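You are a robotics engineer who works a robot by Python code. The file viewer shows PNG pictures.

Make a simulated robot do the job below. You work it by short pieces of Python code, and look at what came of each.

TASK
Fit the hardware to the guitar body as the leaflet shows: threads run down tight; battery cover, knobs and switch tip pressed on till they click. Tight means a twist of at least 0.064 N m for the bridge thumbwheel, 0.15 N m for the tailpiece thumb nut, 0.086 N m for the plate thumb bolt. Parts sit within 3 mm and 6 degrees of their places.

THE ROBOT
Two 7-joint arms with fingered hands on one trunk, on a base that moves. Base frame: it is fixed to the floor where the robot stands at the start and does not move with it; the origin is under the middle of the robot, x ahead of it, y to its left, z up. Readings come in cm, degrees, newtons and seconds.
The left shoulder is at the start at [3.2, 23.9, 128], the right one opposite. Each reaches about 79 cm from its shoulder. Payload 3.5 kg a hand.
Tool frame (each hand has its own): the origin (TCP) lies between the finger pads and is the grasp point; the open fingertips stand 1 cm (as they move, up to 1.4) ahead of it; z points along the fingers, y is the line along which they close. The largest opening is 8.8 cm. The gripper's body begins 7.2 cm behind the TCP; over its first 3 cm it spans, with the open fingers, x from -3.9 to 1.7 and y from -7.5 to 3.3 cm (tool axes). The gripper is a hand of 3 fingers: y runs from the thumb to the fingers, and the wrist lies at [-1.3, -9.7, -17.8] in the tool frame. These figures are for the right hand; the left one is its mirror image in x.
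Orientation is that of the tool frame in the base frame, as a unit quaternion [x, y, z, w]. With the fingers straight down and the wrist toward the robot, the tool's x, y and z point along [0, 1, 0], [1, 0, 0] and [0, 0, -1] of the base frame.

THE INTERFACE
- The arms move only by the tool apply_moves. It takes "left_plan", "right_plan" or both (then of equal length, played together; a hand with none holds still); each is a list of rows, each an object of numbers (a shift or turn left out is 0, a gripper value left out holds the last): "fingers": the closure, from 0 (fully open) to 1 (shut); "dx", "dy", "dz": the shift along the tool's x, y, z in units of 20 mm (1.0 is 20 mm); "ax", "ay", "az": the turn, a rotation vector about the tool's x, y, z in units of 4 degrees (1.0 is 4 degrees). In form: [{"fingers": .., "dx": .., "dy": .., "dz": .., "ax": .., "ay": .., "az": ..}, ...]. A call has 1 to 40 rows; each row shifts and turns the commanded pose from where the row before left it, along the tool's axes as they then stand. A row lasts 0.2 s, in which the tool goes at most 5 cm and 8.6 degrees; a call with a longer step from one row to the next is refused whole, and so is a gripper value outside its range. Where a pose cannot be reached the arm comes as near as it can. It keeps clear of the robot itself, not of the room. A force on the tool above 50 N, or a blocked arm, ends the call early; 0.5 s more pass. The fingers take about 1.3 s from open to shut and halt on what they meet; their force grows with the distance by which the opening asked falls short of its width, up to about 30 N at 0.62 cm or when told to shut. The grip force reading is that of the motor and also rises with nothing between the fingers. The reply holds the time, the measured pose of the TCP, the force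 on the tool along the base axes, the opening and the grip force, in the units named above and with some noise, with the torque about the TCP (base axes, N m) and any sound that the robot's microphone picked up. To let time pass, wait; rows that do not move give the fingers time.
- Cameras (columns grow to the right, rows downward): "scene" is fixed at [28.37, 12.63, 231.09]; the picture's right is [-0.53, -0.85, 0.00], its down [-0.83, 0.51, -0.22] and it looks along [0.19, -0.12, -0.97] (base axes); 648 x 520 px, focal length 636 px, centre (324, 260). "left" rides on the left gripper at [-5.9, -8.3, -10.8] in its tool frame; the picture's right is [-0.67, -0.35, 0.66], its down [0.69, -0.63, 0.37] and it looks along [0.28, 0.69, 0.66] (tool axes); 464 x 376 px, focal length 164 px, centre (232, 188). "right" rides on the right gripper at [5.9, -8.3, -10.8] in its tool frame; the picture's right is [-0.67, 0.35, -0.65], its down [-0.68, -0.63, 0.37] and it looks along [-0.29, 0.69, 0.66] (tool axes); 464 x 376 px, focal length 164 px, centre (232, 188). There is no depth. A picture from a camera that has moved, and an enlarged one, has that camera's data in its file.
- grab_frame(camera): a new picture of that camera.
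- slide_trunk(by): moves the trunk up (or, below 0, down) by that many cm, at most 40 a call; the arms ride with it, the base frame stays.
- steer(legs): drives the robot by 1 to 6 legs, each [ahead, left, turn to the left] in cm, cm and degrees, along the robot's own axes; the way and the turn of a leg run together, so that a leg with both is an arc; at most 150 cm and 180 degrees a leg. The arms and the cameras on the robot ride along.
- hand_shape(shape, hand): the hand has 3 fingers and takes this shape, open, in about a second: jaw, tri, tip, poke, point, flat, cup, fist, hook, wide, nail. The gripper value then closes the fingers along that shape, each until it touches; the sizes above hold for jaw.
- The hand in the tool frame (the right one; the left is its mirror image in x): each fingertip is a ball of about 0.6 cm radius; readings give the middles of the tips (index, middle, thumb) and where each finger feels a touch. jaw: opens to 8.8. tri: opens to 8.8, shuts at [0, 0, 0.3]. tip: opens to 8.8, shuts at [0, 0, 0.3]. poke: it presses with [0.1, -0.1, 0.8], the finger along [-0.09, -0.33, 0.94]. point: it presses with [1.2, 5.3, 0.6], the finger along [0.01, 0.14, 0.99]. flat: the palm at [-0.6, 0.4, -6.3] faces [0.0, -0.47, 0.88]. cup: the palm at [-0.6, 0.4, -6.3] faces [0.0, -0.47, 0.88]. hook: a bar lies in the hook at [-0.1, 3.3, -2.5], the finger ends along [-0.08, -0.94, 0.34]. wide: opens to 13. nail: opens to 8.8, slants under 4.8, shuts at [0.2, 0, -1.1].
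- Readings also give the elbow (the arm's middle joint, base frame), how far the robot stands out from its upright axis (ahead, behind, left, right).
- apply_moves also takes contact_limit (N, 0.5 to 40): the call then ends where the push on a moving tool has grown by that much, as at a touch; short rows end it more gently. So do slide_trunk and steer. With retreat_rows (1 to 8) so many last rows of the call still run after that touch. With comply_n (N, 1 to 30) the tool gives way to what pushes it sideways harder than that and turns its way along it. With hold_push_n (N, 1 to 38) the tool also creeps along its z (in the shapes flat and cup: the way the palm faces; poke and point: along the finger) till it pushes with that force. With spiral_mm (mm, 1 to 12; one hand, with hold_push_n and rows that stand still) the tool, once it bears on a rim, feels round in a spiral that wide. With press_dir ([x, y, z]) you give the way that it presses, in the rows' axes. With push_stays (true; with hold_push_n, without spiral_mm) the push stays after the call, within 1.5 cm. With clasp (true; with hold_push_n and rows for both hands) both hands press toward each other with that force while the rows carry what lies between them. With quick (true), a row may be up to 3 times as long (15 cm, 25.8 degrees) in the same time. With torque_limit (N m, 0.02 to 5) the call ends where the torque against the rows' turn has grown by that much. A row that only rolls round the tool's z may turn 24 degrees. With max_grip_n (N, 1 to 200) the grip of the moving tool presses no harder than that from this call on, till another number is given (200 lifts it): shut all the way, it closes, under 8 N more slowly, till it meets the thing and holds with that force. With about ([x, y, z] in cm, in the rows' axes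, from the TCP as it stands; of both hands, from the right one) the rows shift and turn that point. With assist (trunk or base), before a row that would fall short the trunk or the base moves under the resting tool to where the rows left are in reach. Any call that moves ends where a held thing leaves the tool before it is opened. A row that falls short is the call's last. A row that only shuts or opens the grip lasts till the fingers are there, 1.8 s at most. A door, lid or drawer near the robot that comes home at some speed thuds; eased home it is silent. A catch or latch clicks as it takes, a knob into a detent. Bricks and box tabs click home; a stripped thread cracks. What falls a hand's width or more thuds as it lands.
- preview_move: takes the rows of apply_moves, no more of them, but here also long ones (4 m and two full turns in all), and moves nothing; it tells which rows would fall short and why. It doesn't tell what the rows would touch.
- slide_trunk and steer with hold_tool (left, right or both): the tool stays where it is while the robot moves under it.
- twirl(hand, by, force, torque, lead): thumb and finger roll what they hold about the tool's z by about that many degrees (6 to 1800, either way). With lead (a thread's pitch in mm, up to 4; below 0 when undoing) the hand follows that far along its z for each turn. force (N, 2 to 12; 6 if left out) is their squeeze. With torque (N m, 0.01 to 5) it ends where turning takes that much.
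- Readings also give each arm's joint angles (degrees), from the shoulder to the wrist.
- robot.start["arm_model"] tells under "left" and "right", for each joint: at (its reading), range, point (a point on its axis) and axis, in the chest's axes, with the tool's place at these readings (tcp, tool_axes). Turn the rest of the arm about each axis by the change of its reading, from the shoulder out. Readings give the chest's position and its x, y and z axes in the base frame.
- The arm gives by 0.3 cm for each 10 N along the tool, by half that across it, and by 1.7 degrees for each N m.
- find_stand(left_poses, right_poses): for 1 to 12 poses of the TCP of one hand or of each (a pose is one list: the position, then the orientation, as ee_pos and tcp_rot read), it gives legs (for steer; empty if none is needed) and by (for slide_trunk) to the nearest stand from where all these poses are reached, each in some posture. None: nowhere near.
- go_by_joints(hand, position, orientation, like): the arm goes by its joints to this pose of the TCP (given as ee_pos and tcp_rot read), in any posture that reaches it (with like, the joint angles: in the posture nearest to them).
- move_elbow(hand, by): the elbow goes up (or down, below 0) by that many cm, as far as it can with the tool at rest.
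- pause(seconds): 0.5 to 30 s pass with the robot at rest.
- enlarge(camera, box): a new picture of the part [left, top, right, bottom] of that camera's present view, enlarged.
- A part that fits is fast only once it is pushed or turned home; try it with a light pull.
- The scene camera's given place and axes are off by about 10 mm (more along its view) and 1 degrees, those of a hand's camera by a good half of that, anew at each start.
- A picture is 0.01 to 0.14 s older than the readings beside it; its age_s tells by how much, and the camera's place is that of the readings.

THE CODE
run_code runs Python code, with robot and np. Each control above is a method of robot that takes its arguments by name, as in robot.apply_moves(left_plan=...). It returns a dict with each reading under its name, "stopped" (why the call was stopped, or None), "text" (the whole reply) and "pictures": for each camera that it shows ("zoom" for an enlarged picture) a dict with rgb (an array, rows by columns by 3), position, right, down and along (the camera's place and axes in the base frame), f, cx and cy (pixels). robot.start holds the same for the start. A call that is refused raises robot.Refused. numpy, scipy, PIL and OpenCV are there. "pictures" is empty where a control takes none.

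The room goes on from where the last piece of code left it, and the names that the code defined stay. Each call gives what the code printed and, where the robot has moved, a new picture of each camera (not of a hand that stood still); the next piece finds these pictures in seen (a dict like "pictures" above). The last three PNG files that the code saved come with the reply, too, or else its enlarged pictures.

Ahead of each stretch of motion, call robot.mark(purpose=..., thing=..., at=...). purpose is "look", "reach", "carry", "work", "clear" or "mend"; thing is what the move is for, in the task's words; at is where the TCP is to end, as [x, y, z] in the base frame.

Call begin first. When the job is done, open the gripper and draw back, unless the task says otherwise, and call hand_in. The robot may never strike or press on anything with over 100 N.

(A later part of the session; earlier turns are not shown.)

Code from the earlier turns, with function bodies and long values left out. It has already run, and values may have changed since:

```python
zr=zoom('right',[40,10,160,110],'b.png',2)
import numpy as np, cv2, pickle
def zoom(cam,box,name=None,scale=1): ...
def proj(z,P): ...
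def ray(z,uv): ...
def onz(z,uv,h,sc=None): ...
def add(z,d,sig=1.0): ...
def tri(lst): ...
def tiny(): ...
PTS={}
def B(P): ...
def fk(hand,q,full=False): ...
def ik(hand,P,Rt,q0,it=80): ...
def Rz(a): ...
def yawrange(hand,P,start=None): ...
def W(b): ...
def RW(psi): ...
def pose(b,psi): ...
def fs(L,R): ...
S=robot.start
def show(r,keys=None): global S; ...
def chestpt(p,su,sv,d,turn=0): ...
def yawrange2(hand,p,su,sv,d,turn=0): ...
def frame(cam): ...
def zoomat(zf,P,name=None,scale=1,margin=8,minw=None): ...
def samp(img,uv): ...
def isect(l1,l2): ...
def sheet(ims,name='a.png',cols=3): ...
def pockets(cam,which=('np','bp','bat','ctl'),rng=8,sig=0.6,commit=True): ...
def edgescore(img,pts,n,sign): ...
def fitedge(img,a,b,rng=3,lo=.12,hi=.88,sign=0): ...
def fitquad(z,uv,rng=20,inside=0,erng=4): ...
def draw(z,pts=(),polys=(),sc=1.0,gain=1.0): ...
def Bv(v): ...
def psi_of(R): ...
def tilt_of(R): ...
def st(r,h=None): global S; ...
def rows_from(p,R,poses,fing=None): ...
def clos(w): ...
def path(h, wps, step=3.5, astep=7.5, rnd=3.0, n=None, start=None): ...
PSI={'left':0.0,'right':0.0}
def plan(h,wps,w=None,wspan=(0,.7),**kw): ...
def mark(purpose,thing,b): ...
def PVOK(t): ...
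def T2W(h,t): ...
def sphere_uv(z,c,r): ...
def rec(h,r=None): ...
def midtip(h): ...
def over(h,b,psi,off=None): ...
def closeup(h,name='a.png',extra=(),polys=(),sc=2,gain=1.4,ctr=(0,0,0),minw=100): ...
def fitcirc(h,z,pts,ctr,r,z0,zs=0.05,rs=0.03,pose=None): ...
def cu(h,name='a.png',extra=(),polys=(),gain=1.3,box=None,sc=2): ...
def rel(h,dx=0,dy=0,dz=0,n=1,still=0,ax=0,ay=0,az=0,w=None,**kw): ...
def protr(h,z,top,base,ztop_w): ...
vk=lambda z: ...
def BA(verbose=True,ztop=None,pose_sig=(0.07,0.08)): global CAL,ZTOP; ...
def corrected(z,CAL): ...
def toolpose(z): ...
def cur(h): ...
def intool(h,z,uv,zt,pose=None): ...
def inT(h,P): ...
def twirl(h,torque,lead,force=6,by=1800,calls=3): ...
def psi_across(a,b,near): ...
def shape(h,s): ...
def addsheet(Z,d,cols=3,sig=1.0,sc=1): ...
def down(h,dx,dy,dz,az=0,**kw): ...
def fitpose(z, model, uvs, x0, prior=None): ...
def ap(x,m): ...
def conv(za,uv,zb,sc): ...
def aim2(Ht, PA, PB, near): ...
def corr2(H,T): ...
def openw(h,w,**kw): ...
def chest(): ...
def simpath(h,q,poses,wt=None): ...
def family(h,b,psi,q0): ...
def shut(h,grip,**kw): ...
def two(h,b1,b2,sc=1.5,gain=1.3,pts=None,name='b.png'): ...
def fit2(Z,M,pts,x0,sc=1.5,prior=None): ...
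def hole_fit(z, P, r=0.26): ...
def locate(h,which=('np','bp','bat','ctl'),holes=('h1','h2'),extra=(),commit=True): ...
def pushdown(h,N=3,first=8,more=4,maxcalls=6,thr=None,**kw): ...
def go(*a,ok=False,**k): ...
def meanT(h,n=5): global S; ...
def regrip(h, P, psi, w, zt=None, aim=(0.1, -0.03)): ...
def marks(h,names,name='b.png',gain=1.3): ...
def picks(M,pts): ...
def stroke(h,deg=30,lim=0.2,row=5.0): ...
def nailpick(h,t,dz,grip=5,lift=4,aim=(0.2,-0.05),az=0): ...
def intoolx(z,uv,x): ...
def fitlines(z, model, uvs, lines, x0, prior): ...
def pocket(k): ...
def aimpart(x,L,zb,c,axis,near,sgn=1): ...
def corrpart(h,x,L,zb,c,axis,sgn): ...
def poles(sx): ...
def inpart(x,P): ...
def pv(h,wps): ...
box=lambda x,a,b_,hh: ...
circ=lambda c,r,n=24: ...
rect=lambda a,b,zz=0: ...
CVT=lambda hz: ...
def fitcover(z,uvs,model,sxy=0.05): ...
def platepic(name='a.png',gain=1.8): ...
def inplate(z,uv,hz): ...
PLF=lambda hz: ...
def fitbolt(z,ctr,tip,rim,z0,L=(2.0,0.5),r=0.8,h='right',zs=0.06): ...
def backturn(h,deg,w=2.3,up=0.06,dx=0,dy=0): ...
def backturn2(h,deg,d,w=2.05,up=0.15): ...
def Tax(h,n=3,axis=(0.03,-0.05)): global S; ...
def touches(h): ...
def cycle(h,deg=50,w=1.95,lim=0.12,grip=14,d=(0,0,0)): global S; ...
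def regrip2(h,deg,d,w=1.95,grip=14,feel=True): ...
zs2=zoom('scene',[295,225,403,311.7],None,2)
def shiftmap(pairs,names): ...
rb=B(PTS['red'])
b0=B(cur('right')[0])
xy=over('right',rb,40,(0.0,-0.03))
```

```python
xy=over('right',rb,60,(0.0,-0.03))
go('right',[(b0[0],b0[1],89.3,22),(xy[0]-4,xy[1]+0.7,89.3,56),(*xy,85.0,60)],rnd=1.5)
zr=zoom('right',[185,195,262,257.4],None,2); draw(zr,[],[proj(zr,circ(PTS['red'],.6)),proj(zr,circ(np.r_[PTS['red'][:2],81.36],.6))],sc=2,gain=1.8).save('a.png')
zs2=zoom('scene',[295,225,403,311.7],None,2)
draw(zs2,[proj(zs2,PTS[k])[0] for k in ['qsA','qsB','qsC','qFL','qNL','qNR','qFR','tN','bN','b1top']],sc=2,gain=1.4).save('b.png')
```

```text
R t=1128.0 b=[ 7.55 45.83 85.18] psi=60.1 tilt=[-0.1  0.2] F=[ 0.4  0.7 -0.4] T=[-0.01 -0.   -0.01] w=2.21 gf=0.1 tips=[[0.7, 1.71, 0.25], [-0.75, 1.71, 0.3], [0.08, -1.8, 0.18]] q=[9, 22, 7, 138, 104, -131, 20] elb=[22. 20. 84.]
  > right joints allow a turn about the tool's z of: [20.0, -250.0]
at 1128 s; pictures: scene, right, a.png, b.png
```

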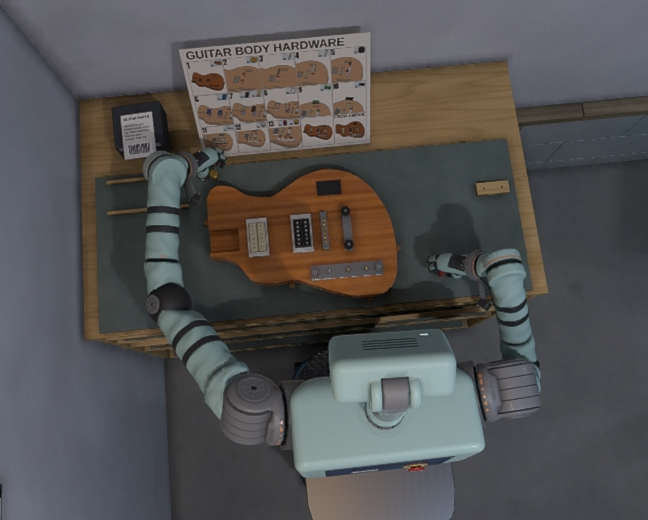

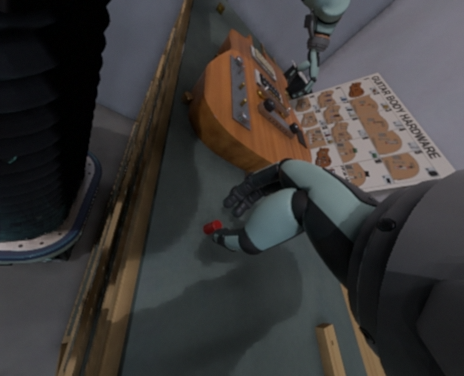

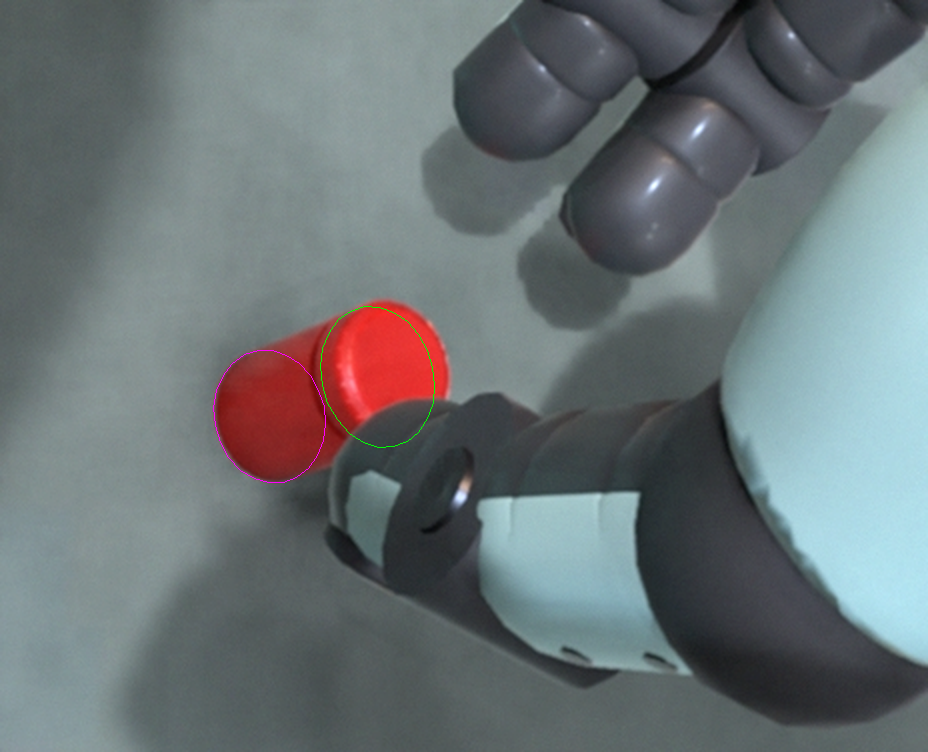

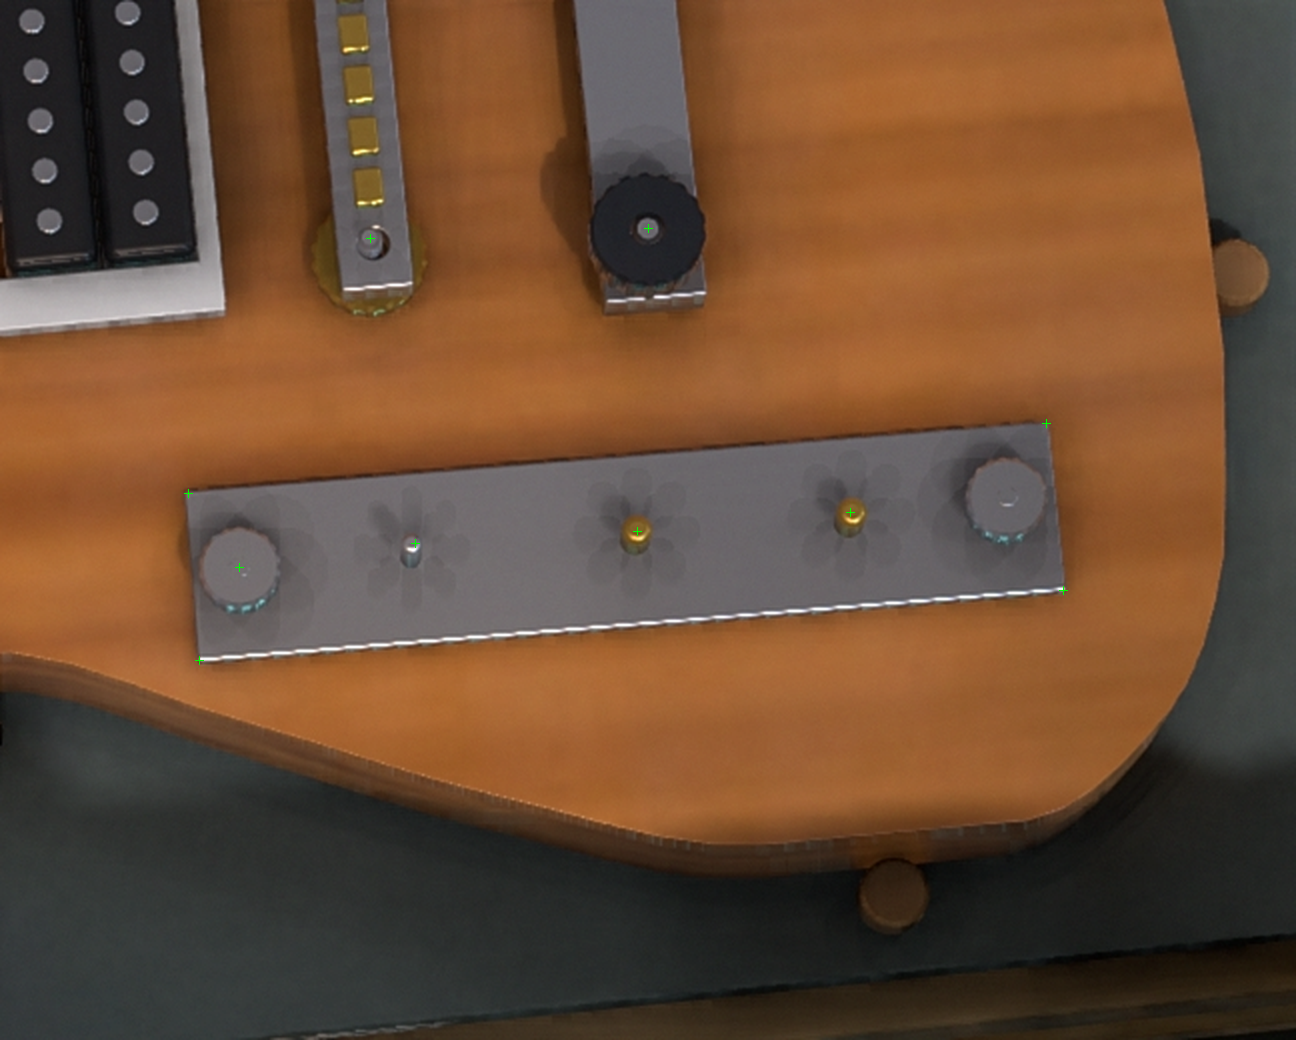

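```python
Pb=np.r_[PTS['red'][:2],81.36]; t=inT('right',Pb); print(t,[ (B(onz(zr,(397,364),hz))-B(Pb)).round(2) for hz in (83.1,83.2,83.3,83.4)])
down('right',t[0]-0.02,t[1]+0.03,t[2]-1.3)
shut('right',14)
z=cu('right','a.png',gain=1.8,box=[190,192,255,244.7])
print(robot.preview_move(right_plan=plan('right',[(7.7,45.8,89,60),(-16,48.3,91,57),(-18.85,48.37,89.3,57)],None,(0,.7),step=3.5,astep=7.5,rnd=3.0,n=None)[0])['text'])
```

```text
[-0.057 -0.186  3.824] [array([-0.11,  0.14,  1.74]), array([-0.08,  0.07,  1.84]), array([-0.04, -0.  ,  1.94]), array([-0.01, -0.08,  2.04])]
R t=1129.2 b=[ 7.96 45.74 82.55] psi=60.1 tilt=[0. 0.] F=[0.  0.  0.2] T=[ 0.   -0.03 -0.01] w=2.21 gf=0.0 tips=[[0.7, 1.71, 0.25], [-0.75, 1.71, 0.3], [0.08, -1.8, 0.18]] q=[6, 16, 8, 135, 99, -131, 12] elb=[20. 19. 83.]
  > right joints allow a turn about the tool's z of: [30.0, -260.0]
R t=1130.9 b=[ 7.99 45.74 82.52] psi=60.1 tilt=[0. 0.] F=[0.3 0.7 0. ] T=[0.01 0.   0.02] w=0.32 gf=9.7 tips=[[0.88, 0.48, 0.29], [-0.67, 0.85, 0.37], [-0.03, -0.8, 0.23]] q=[6, 16, 8, 135, 99, -131, 12] elb=[20. 19. 83.]
  > left_mean force: [0.1, -0.14, 0.12]
  > right_mean force: [-0.04, 0.06, 0.16]
  > right_touch: [[0.59, 0.25, 0.26], [-0.5, 0.51, 0.36], [-0.01, -0.42, 0.2]]
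  > right joints allow a turn about the tool's z of: [30.0, -260.0]
every row is in reach
right fingertips at the last pose, as now bent (base frame): [[51.9, -2.1, 88.8], [53.0, -3.3, 88.8], [51.3, -3.6, 88.9]]
at 1131 s; pictures: scene, right, a.png
```

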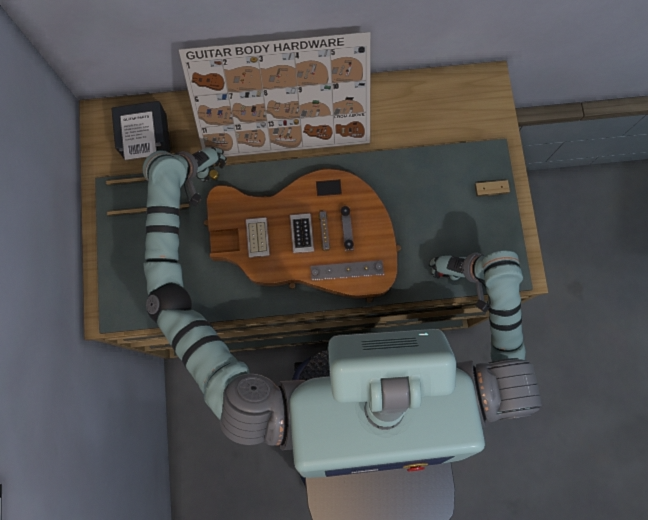

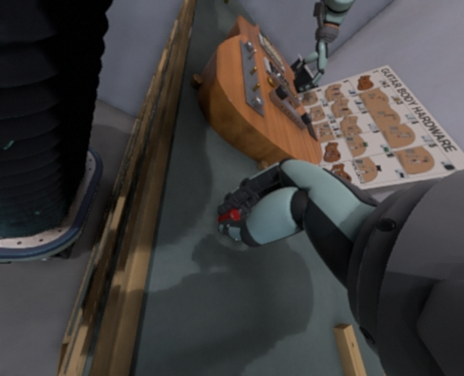

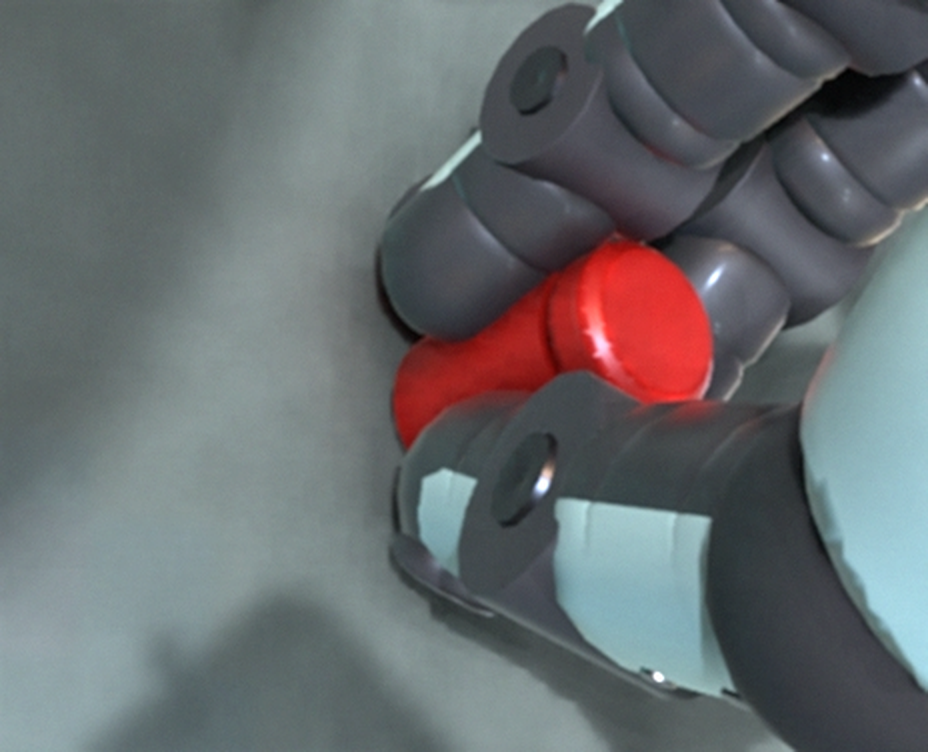

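```python
sC=B(PTS['qsC']); mark('carry','switch tip',(sC[0],sC[1],87.4))
st(robot.apply_moves(right_plan=[{'dz':-0.5},{'dz':-1.0},{'dz':-1.2},{'dz':-0.8}]),'right')
z=cu('right','a.png',gain=1.8,box=[190,192,255,244.7])
q0=np.array(S['right_joint angles'])
poses=[(W((u,46.5+(8-u)*.07,91)),RW(58)) for u in np.linspace(8,-18.8,8)]
for q,ok,e,w_ in simpath('right',q0,poses): print(np.round(q),ok,np.round(e))
family('right',(-18.85,48.37,87.4),57,q)
```

```text
R t=1132.2 b=[ 7.77 45.92 89.58] psi=60.1 tilt=[-0.   0.1] F=[0.5 0.2 0.1] T=[-0.    0.01  0.  ] w=0.19 gf=13.0 tips=[[0.84, 0.54, 0.3], [-0.67, 0.85, 0.37], [0.09, -0.72, 0.22]] q=[15, 32, 7, 140, 113, -131, 31] elb=[27. 24. 87.]
  > right_touch: [[0.57, 0.33, 0.37], [-0.41, 0.55, 0.32], [-0.03, -0.31, 0.18]]
  > right joints allow a turn about the tool's z of: [10.0, -240.0]
[  18.   35.    8.  140.  115. -130.   35.] True [28. 26. 88.]
[  22.   33.   -0.  141.  109. -129.   41.] True [26. 28. 88.]
[  27.   30.   -8.  141.  103. -130.   46.] True [24. 30. 88.]
[  31.   27.  -16.  140.   98. -131.   51.] True [22. 33. 88.]
[  36.   22.  -23.  137.   93. -131.   55.] True [19. 34. 88.]
[  39.   17.  -28.  134.   88. -132.   58.] True [16. 36. 88.]
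[  42.   12.  -32.  129.   83. -131.   59.] True [13. 37. 88.]
[  45.    7.  -36.  124.   78. -130.   59.] True [ 9. 38. 89.]
[  23.  -21.  -24.  121.   52. -136.   27.] elb [-2. 25. 85.] wr [-10.  44. 105.] margin 2
[  24.  -18.  -26.  121.   55. -135.   30.] elb [-1. 26. 85.] wr [-10.  44. 105.] margin 5
[  29.  -10.  -29.  121.   61. -133.   38.] elb [ 3. 29. 85.] wr [-10.  44. 105.] margin 13
[  34.   -2.  -33.  122.   65. -128.   45.] elb [ 6. 32. 85.] wr [-10.  44. 105.] margin 21
[  39.    6.  -37.  122.   68. -122.   51.] elb [10. 35. 87.] wr [-10.  44. 105.] margin 22
[  45.   14.  -43.  122.   70. -115.   55.] elb [13. 38. 89.] wr [-10.  44. 105.] margin 22
[  51.   20.  -48.  123.   70. -107.   60.] elb [15. 41. 92.] wr [-10.  44. 105.] margin 21
[ 58.  26. -55. 123.  70. -99.  63.] elb [17. 43. 95.] wr [-10.  44. 105.] margin 21
[ 65.  30. -62. 123.  70. -91.  67.] elb [18. 45. 99.] wr [-10.  44. 105.] margin 21
[ 72.  34. -69. 123.  69. -84.  71.] elb [ 18.  47. 103.] wr [-10.  44. 105.] margin 21
[ 80.  36. -76. 123.  67. -76.  74.] elb [ 18.  48. 106.] wr [-10.  44. 105.] margin 21
[ 88.  38. -84. 124.  65. -69.  78.] elb [ 18.  49. 110.] wr [-10.  44. 105.] margin 20
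[ 96.  38. -91. 124.  63. -62.  83.] elb [ 17.  49. 114.] wr [-10.  44. 105.] margin 20
[103.  37. -99. 124.  59. -55.  88.] elb [ 16.  49. 117.] wr [-10.  44. 105.] margin 20
[ 110.   36. -106.  123.   55.  -49.   94.] elb [ 14.  49. 121.] wr [-10.  44. 105.] margin 21
[ 117.   34. -112.  123.   50.  -43.  101.] elb [ 12.  48. 123.] wr [-10.  44. 105.] margin 21
[ 122.   31. -118.  123.   44.  -39.  109.] elb [ 10.  48. 126.] wr [-10.  44. 105.] margin 21
[ 127.   28. -122.  123.   37.  -35.  118.] elb [  8.  47. 128.] wr [-10.  44. 105.] margin 21
[ 132.   25. -126.  123.   30.  -32.  128.] elb [  6.  46. 129.] wr [-10.  44. 105.] margin 21
[ 135.   22. -130.  123.   22.  -30.  138.] elb [  4.  45. 130.] wr [-10.  44. 105.] margin 17
[ 138.   19. -133.  122.   15.  -29.  148.] elb [  2.  44. 131.] wr [-10.  44. 105.] margin 14
[ 141.   16. -135.  122.    7.  -29.  159.] elb [  1.  43. 132.] wr [-10.  44. 105.] margin 12
[ 144.   13. -138.  122.   -0.  -29.  169.] elb [ -1.  42. 132.] wr [-10.  44. 105.] margin 3
at 1132 s; pictures: scene, right, a.png
```

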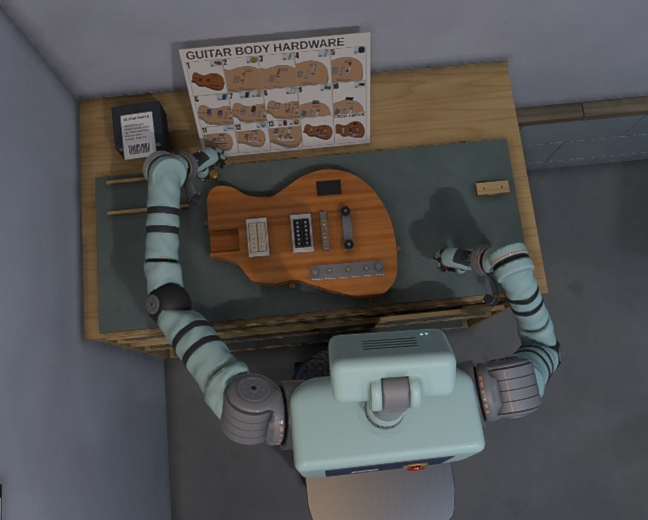

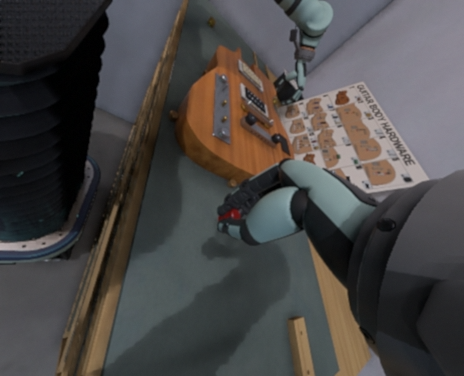

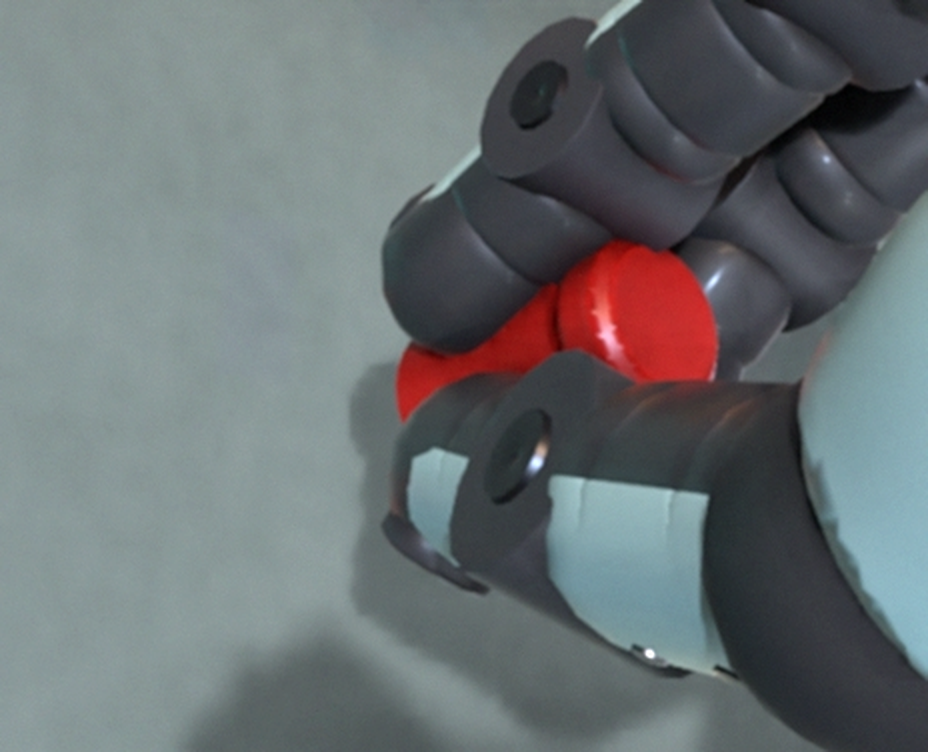

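```python
top,nb,_=fitbolt(z,(666,322),None,[((717,345),.1),((692,268),.1),((620,241),.1),((557,320),.45),((566,275),.45),((397,385),1.93),((403,355),1.93),((402,418),1.93)],-0.74,L=(1.95,.03),r=0.6)
bot=top+1.95*nb; print(bot)
st(robot.move_elbow(hand='right',by=13),'right')
xy=over('right',sC,57,bot[:2])
go('right',[(3,46.5,91.3,60),(xy[0]+2.5,xy[1],91.3,57),(*xy,87.26+bot[2]+0.7,57)],max_grip_n=11)
z=cu('right','a.png',gain=1.6,box=[190,192,255,244.7],extra=[PTS['qsC']])
M=marks('right',['qsC','b1top','qsB','tN'],gain=1.4)
```

```text
top [-0.027  0.371 -0.771] tilt [ 5.324 -5.345] +- [0.903 1.319] L 1.95 0.03 r 0.6134630396792525 tip [0.153 0.191 1.163] res [ 1.7  0.1 -0.3  1.8 -0.2 -0.9 -0.9  0.6 -1.1  1.4 -0.5  0.   0.4  0.9 -0.9]
[0.153 0.191 1.163]
R t=1133.5 b=[ 7.81 45.91 89.64] psi=60.1 tilt=[0.  0.2] F=[ 0.2  0.1 -0.5] T=[-0.01  0.    0.02] w=0.28 gf=9.1 tips=[[0.84, 0.54, 0.3], [-0.82, 0.85, 0.26], [0.03, -0.58, 0.21]] q=[14, 65, -6, 140, 100, -84, 19] elb=[38. 24. 99.]
  > right_touch: [[0.51, 0.48, 0.31], [-0.45, 0.57, 0.31], [0.0, -0.16, 0.24]]
R t=1136.0 b=[-18.39  48.27  89.07] psi=57.3 tilt=[ 0.2 -0. ] F=[ 1.   0.6 -0.7] T=[-0.01 -0.    0.  ] w=0.27 gf=7.8 tips=[[0.76, 0.4, 0.22], [-0.82, 0.85, 0.26], [-0.16, -0.68, 0.25]] q=[57, 24, -51, 124, 74, -104, 64] elb=[17. 43. 95.]
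  > right_touch: [[0.48, 0.44, 0.31], [-0.64, 0.6, 0.31], [-0.14, -0.24, 0.23]]
  > right joints allow a turn about the tool's z of: [60.0, -140.0]
at 1136 s; pictures: scene, right, a.png, b.png
```

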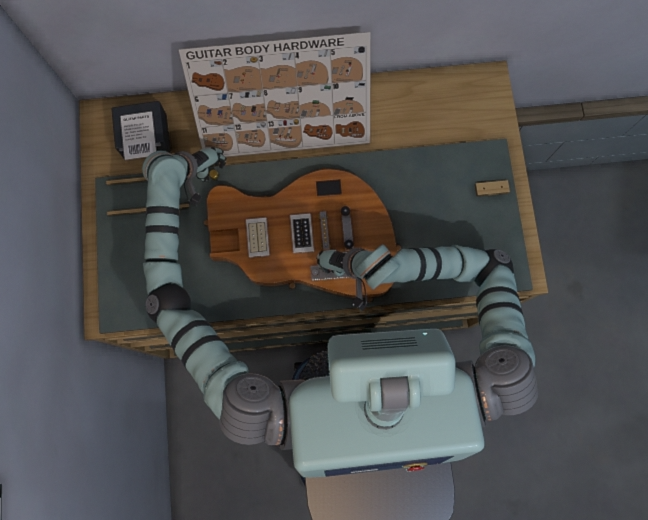

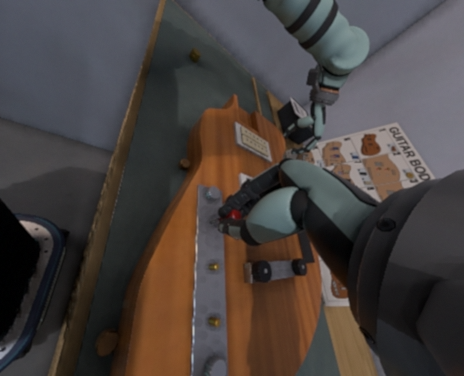

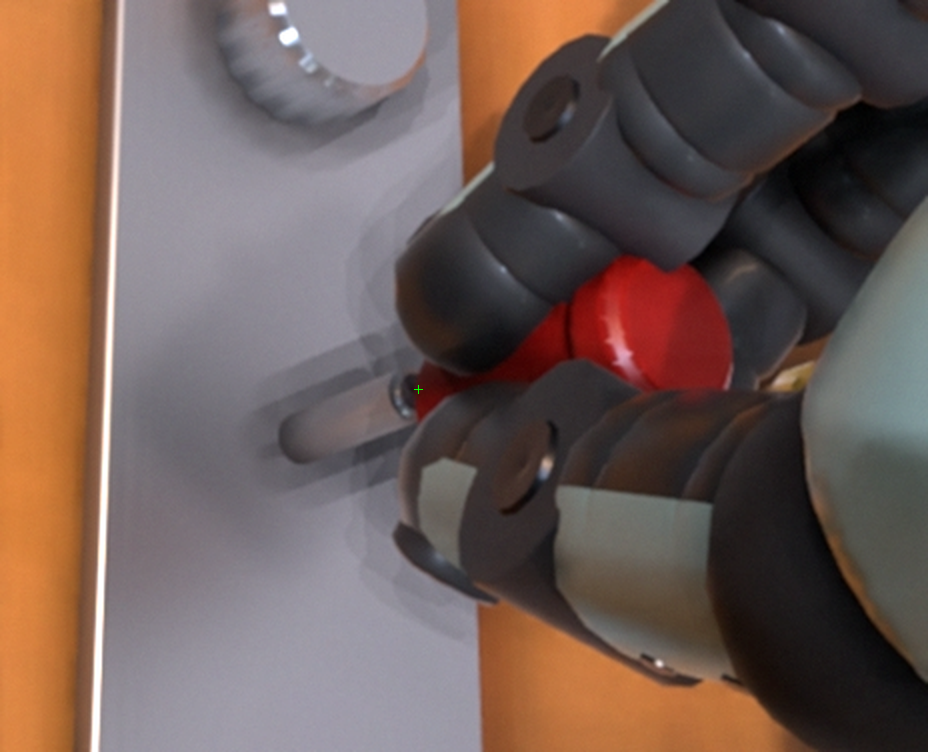

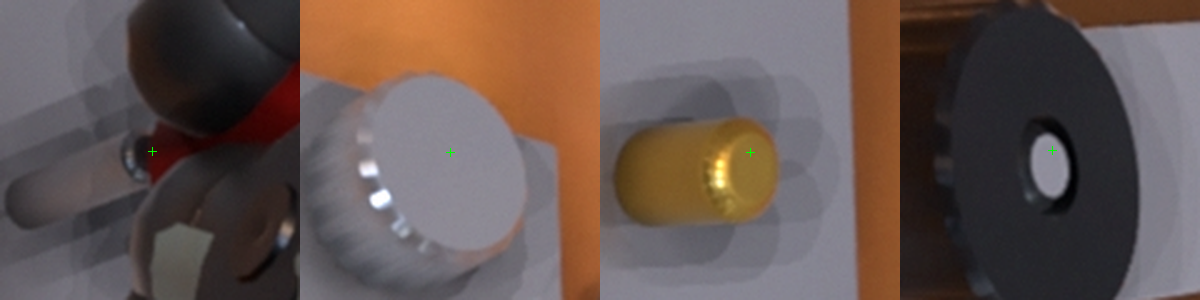

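```python
locate('right',which=(),holes=(),extra=picks(M,[(146,158),(451,161),(752,170),(1049,165)]),commit=False)
zz=zoom('right',[212,204,246,231.6],None,2.4); draw(zz,[],[],sc=2.4,gain=3.0).save('a.png')
top,nb,_=fitbolt(z,(680,336),None,[((732,365),.1),((706,282),.1),((630,256),.1),((568,325),.45),((575,290),.45),((417,395),1.93),((422,366),1.93),((419,420),1.93)],-0.76,L=(1.95,.03),r=0.6)
bot=top+1.95*nb; print(inT('right',PTS['qsC']))
cyl=lambda top,n,dep,r:T2W('right',np.array([top+dep*n+r*(np.cos(t)*np.cross(n,[0,1,0])+np.sin(t)*np.cross(n,np.cross(n,[0,1,0]))) for t in np.linspace(0,2*np.pi,30,endpoint=False)]))
draw(zz,[],[proj(zz,cyl(top,nb,d_,.6)) for d_ in (.1,.45,1.93)],sc=2.4,gain=3.0).save('b.png')
```

```text
locate right 4 corr [ 0.005 -0.061  0.056  0.022  0.011 -0.028] res {'qsC': 2.7, 'b1top': 1.1, 'qsB': 2.0, 'tN': 1.3}
top [-0.148  0.354 -0.773] tilt [ 3.285 -3.22 ] +- [0.888 1.4  ] L 1.95 0.03 r 0.6100868891163828 tip [-0.037  0.244  1.171] res [ 0.6 -0.2 -0.4  1.  -0.1 -0.6  0.1  0.1 -0.7  0.9 -0.2  0.   0.3  0.6 -0.6]
[0.143 0.368 1.801]
at 1136 s; pictures: a.png, b.png
```

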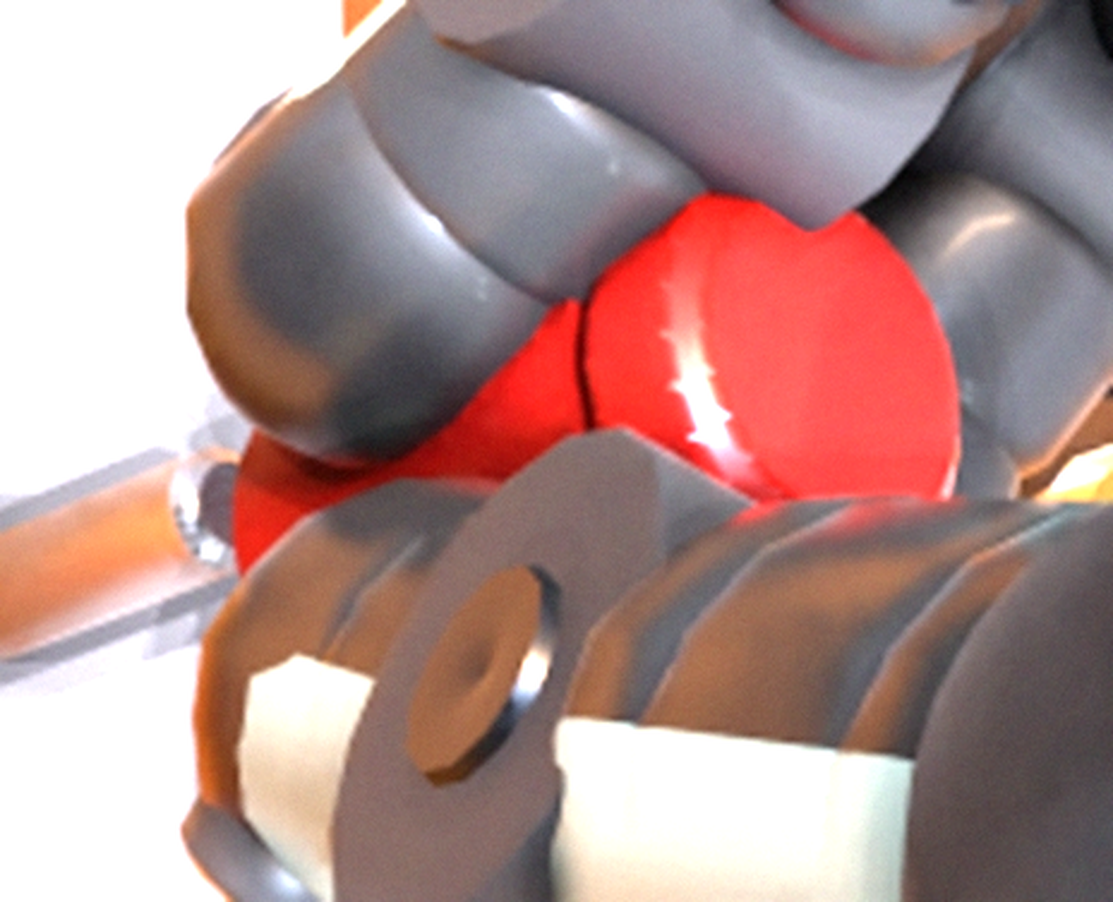

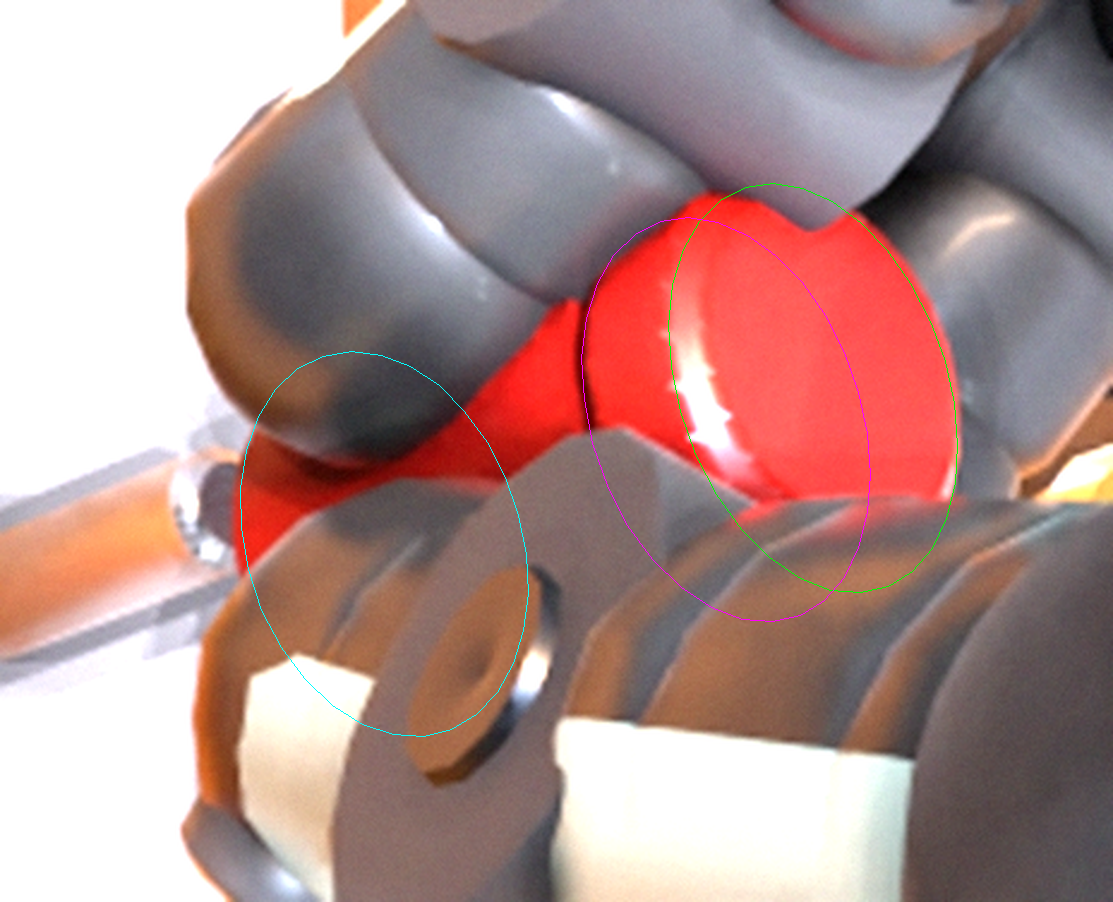

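```python
d=inT('right',PTS['qsC'])-bot; print(d)
st(robot.apply_moves(right_plan=[{'dx':float(d[0])/2,'dy':float(d[1])/2,'dz':0.08},{'dz':float(d[2]-0.16-0.12)/2}]),'right')
z0_=S['right_ee_pos'][2]
pushdown('right',3,first=7,more=3,maxcalls=4); print(z0_,S['right_ee_pos'][2])
zz=zoom('right',[205,200,250,236.5],None,2); draw(zz,[],[],sc=2,gain=2.2).save('a.png')
```

```text
[0.179 0.124 0.63 ]
R t=1136.8 b=[-18.71  48.37  88.41] psi=57.3 tilt=[ 0.2 -0.1] F=[-0.3  0.1  0.5] T=[-0.03 -0.    0.  ] w=0.31 gf=8.0 tips=[[0.76, 0.4, 0.22], [-0.82, 0.85, 0.26], [-0.16, -0.68, 0.25]] q=[57, 24, -52, 123, 72, -103, 64] elb=[16. 43. 95.]
  > right_touch: [[0.4, 0.47, 0.33], [-0.59, 0.63, 0.3], [-0.08, -0.31, 0.2]]
  > right joints allow a turn about the tool's z of: [50.0, -140.0]
R t=1142.2 b=[-18.69  48.17  87.1 ] psi=57.3 tilt=[ 0.1 -0. ] F=[-1.1 -1.5  3.3] T=[0.02 0.02 0.01] w=0.31 gf=11.3 tips=[[0.73, 0.44, 0.31], [-0.78, 0.72, 0.29], [0.07, -0.71, 0.14]] q=[55, 24, -53, 123, 69, -101, 62] elb=[17. 41. 94.]
  > left_mean force: [-0.25, -0.25, 0.04]
  > right_mean force: [0.63, 0.34, 2.12]
  > right_touch: [[0.38, 0.39, 0.25], [-0.54, 0.63, 0.38], [-0.13, -0.33, 0.09]]
  > right joints allow a turn about the tool's z of: [50.0, -290.0]
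88.27 86.89
at 1142 s; pictures: scene, right, a.png
```

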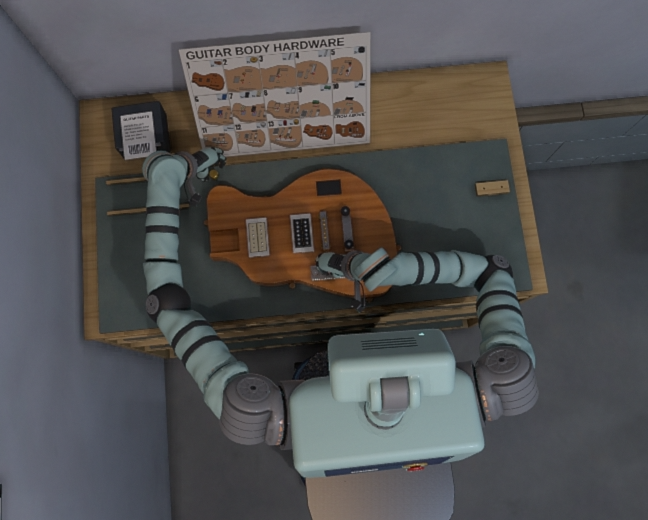

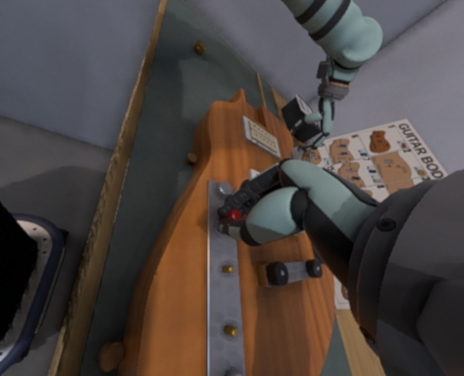

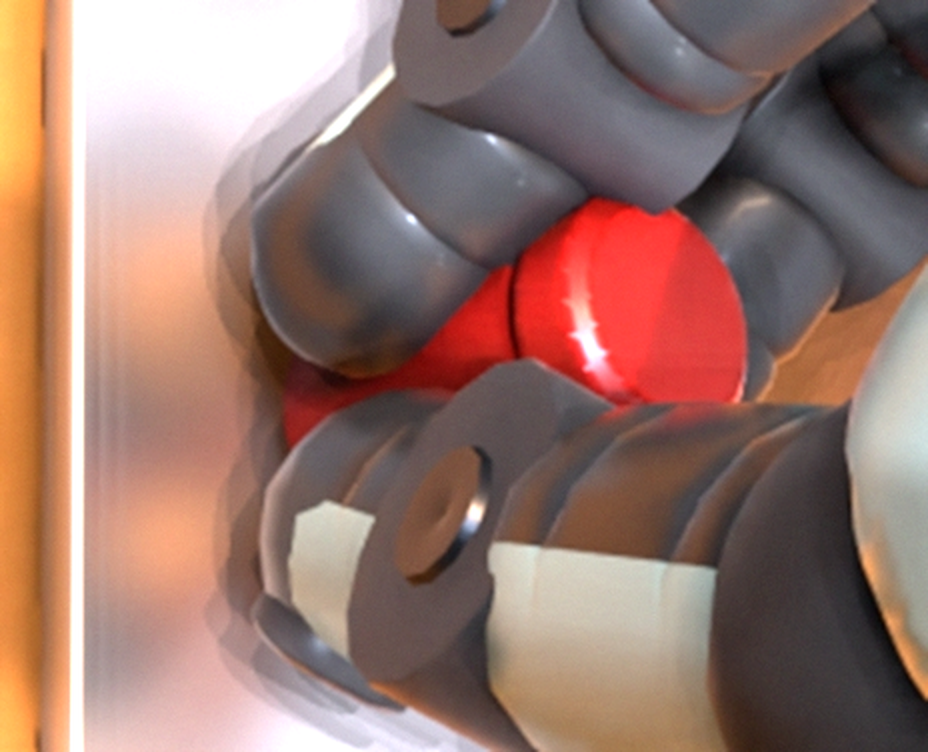

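```python
mark('work','switch tip',(sC[0],sC[1],86.8))
r=st(robot.apply_moves(right_plan=[{'dx':0}]*6,hold_push_n=12,max_grip_n=14),'right'); print(r['right_ee_pos'])
zz=zoom('right',[205,200,250,236.5],None,2); draw(zz,[],[],sc=2,gain=2.2).save('a.png')
```

```text
R t=1143.8 b=[-18.71  48.26  86.78] psi=57.3 tilt=[-0.1  0.1] F=[ 0.7 -0.9 11.8] T=[-0.03 -0.01 -0.02] w=0.38 gf=13.9 tips=[[0.73, 0.34, 0.35], [-0.9, 0.72, 0.19], [0.07, -0.71, 0.14]] q=[54, 24, -53, 122, 69, -100, 61] elb=[17. 42. 94.]
  > left_mean force: [-0.25, 0.02, -0.12]
  > right_mean force: [-1.51, 0.26, 8.84]
  > right_touch: [[0.47, 0.34, 0.42], [-0.53, 0.47, 0.39], [-0.03, -0.56, 0.39]]
  > right joints allow a turn about the tool's z of: [50.0, -290.0]
  > heard: snap
[51.7, -3.18, 86.53]
at 1144 s; pictures: scene, a.png
```

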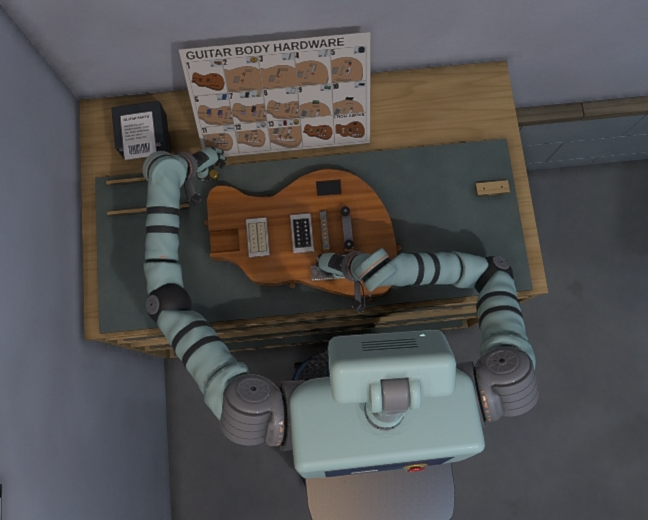

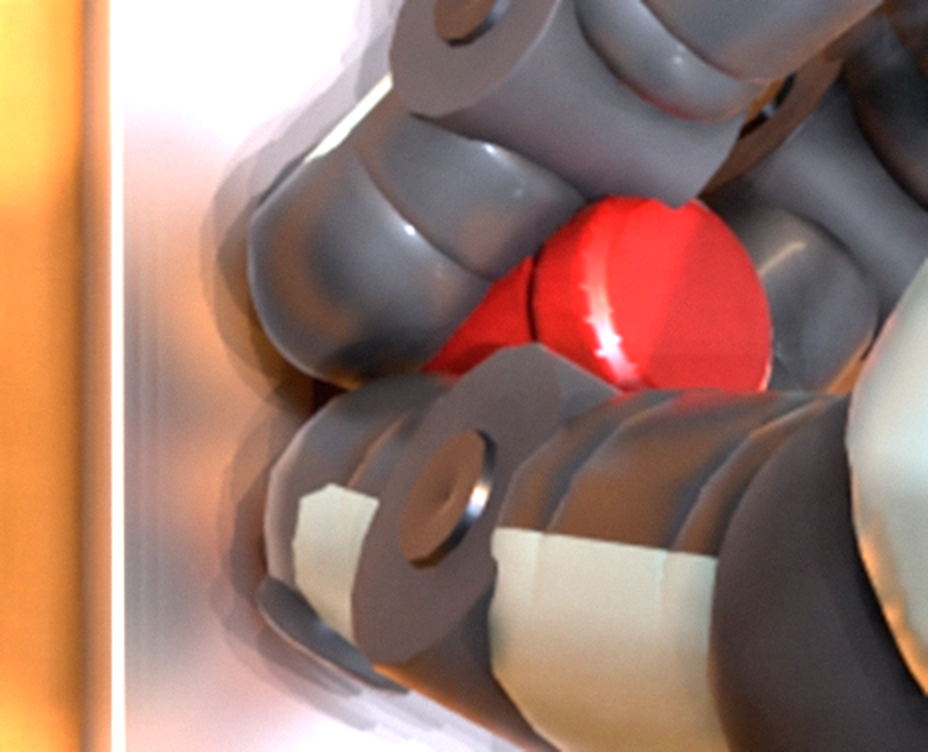

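```python
def lightpull(h,first,N=2.0,maxn=3):
    r=robot.apply_moves(**{h+'_plan':[{'dz':-first/2},{'dx':0},{'dx':0},{'dx':0}]}); st(r,h)
    for k in range(maxn):
        if r[h+'_mean force'][2]<-N: break
        r=robot.apply_moves(**{h+'_plan':[{'dz':-0.05},{'dx':0},{'dx':0},{'dx':0}]}); st(r,h)
    print('pull',r[h+'_mean force'],r[h+'_ee_pos']); return r
r=lightpull('right',0.5,1.5)
tiny()
```

```text
R t=1144.7 b=[-18.79  48.14  86.89] psi=57.4 tilt=[0. 0.] F=[-0.2 -2.7  1.5] T=[0.01 0.04 0.  ] w=0.35 gf=14.4 tips=[[0.81, 0.29, 0.28], [-0.9, 0.72, 0.19], [0.07, -0.71, 0.14]] q=[55, 24, -53, 122, 69, -101, 61] elb=[16. 42. 94.]
  > left_mean force: [0.25, -0.16, -0.05]
  > right_mean force: [-2.28, 1.31, 1.14]
  > right_touch: [[0.53, 0.18, 0.28], [-0.6, 0.53, 0.5], [-0.16, -0.28, 0.19]]
  > right joints allow a turn about the tool's z of: [50.0, -290.0]
R t=1145.7 b=[-18.78  48.13  86.9 ] psi=57.4 tilt=[ 0.1 -0. ] F=[ 0.9 -3.3 -0.4] T=[ 0.04 -0.    0.03] w=0.35 gf=14.2 tips=[[0.81, 0.29, 0.28], [-0.9, 0.72, 0.19], [0.07, -0.71, 0.14]] q=[55, 24, -53, 122, 69, -101, 61] elb=[16. 42. 94.]
  > left_mean force: [-0.21, -0.05, -0.07]
  > right_mean force: [-2.96, 1.42, -0.64]
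  > right_touch: [[0.46, 0.34, 0.29], [-0.68, 0.5, 0.61], [-0.07, -0.29, 0.21]]
  > right joints allow a turn about the tool's z of: [50.0, -290.0]
R t=1146.6 b=[-18.69  48.21  86.83] psi=57.3 tilt=[ 0.1 -0.1] F=[-0.4 -3.4 -2.5] T=[ 0.    0.   -0.03] w=0.35 gf=13.1 tips=[[0.8, 0.33, 0.21], [-0.9, 0.72, 0.19], [-0.15, -0.66, 0.2]] q=[55, 24, -53, 122, 69, -101, 62] elb=[16. 42. 94.]
  > left_mean force: [0.09, -0.19, 0.05]
  > right_mean force: [-2.99, 1.91, -2.7]
  > right_touch: [[0.42, 0.32, 0.25], [-0.57, 0.49, 0.58], [-0.06, -0.3, 0.21]]
  > right joints allow a turn about the tool's z of: [50.0, -290.0]
pull [-2.99, 1.91, -2.7] [51.44, -3.04, 86.76]
at 1147 s; pictures: scene, t.png
```

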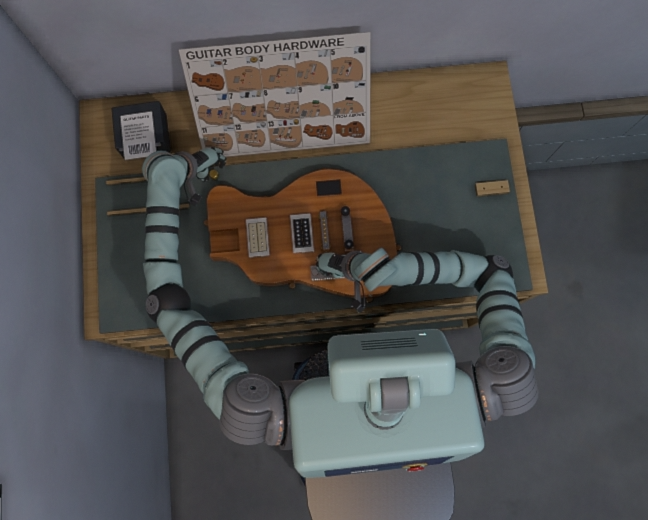

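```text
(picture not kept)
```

```python
mark('clear','switch tip',(10,55,94))
openw('right',2.1); b0=B(cur('right')[0])
go('right',[(b0[0],b0[1],91.5,57),(-10,51,93,58),(10,55,94,60)],rnd=1.5)
zL=zoom('left',[215,195,285,251.7],None,2)
draw(zL,[],[proj(zL,circ(np.r_[PTS['knobF'][:2],83.0],1.0)),proj(zL,circ(np.r_[PTS['knobF'][:2],81.36],1.1))],sc=2,gain=1.6).save('a.png')
zf=frame('right'); zq=zoomat(zf,[PTS['qsC'],PTS['qsA'],PTS['b1top']],minw=77); draw(zq,sc=2,gain=1.5).save('b.png')
st(S,'left')
```

```text
R t=1148.3 b=[-18.66  48.26  86.82] psi=57.3 tilt=[ 0.1 -0.1] F=[ 0.9 -0.9  0.2] T=[0.03 0.01 0.02] w=2.34 gf=0.0 tips=[[0.85, 1.85, 0.26], [-0.69, 1.72, 0.25], [-0.09, -1.73, 0.16]] q=[55, 24, -53, 122, 69, -101, 62] elb=[16. 42. 94.]
  > left_mean force: [0.2, -0.12, -0.02]
  > right_mean force: [-0.53, 0.41, 0.72]
  > right joints allow a turn about the tool's z of: [50.0, -290.0]
R t=1151.7 b=[ 9.86 55.03 94.12] psi=59.5 tilt=[ 0. -0.] F=[ 0.  -0.8 -0.5] T=[-0.03  0.03  0.  ] w=2.37 gf=0.1 tips=[[0.82, 1.64, 0.27], [-0.69, 1.72, 0.25], [-0.09, -1.73, 0.16]] q=[33, 63, -9, 122, 112, -93, 16] elb=[ 36.  30. 101.]
  > right joints allow a turn about the tool's z of: [100.0, -80.0]
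L t=1151.7 b=[-44.47  76.43  84.94] psi=-45.3 tilt=[0.1 0.2] F=[-0.4 -0.3  0. ] T=[0.03 0.   0.  ] w=3.51 gf=0.1 tips=[[-0.72, 2.3, 0.3], [0.79, 2.3, 0.33], [0.05, -2.37, 0.19]] q=[57, 45, -23, 56, 100, -80, -19] elb=[-53.  41. 101.]
  > right joints allow a turn about the tool's z of: [100.0, -80.0]
at 1152 s; pictures: scene, right, a.png, b.png
```

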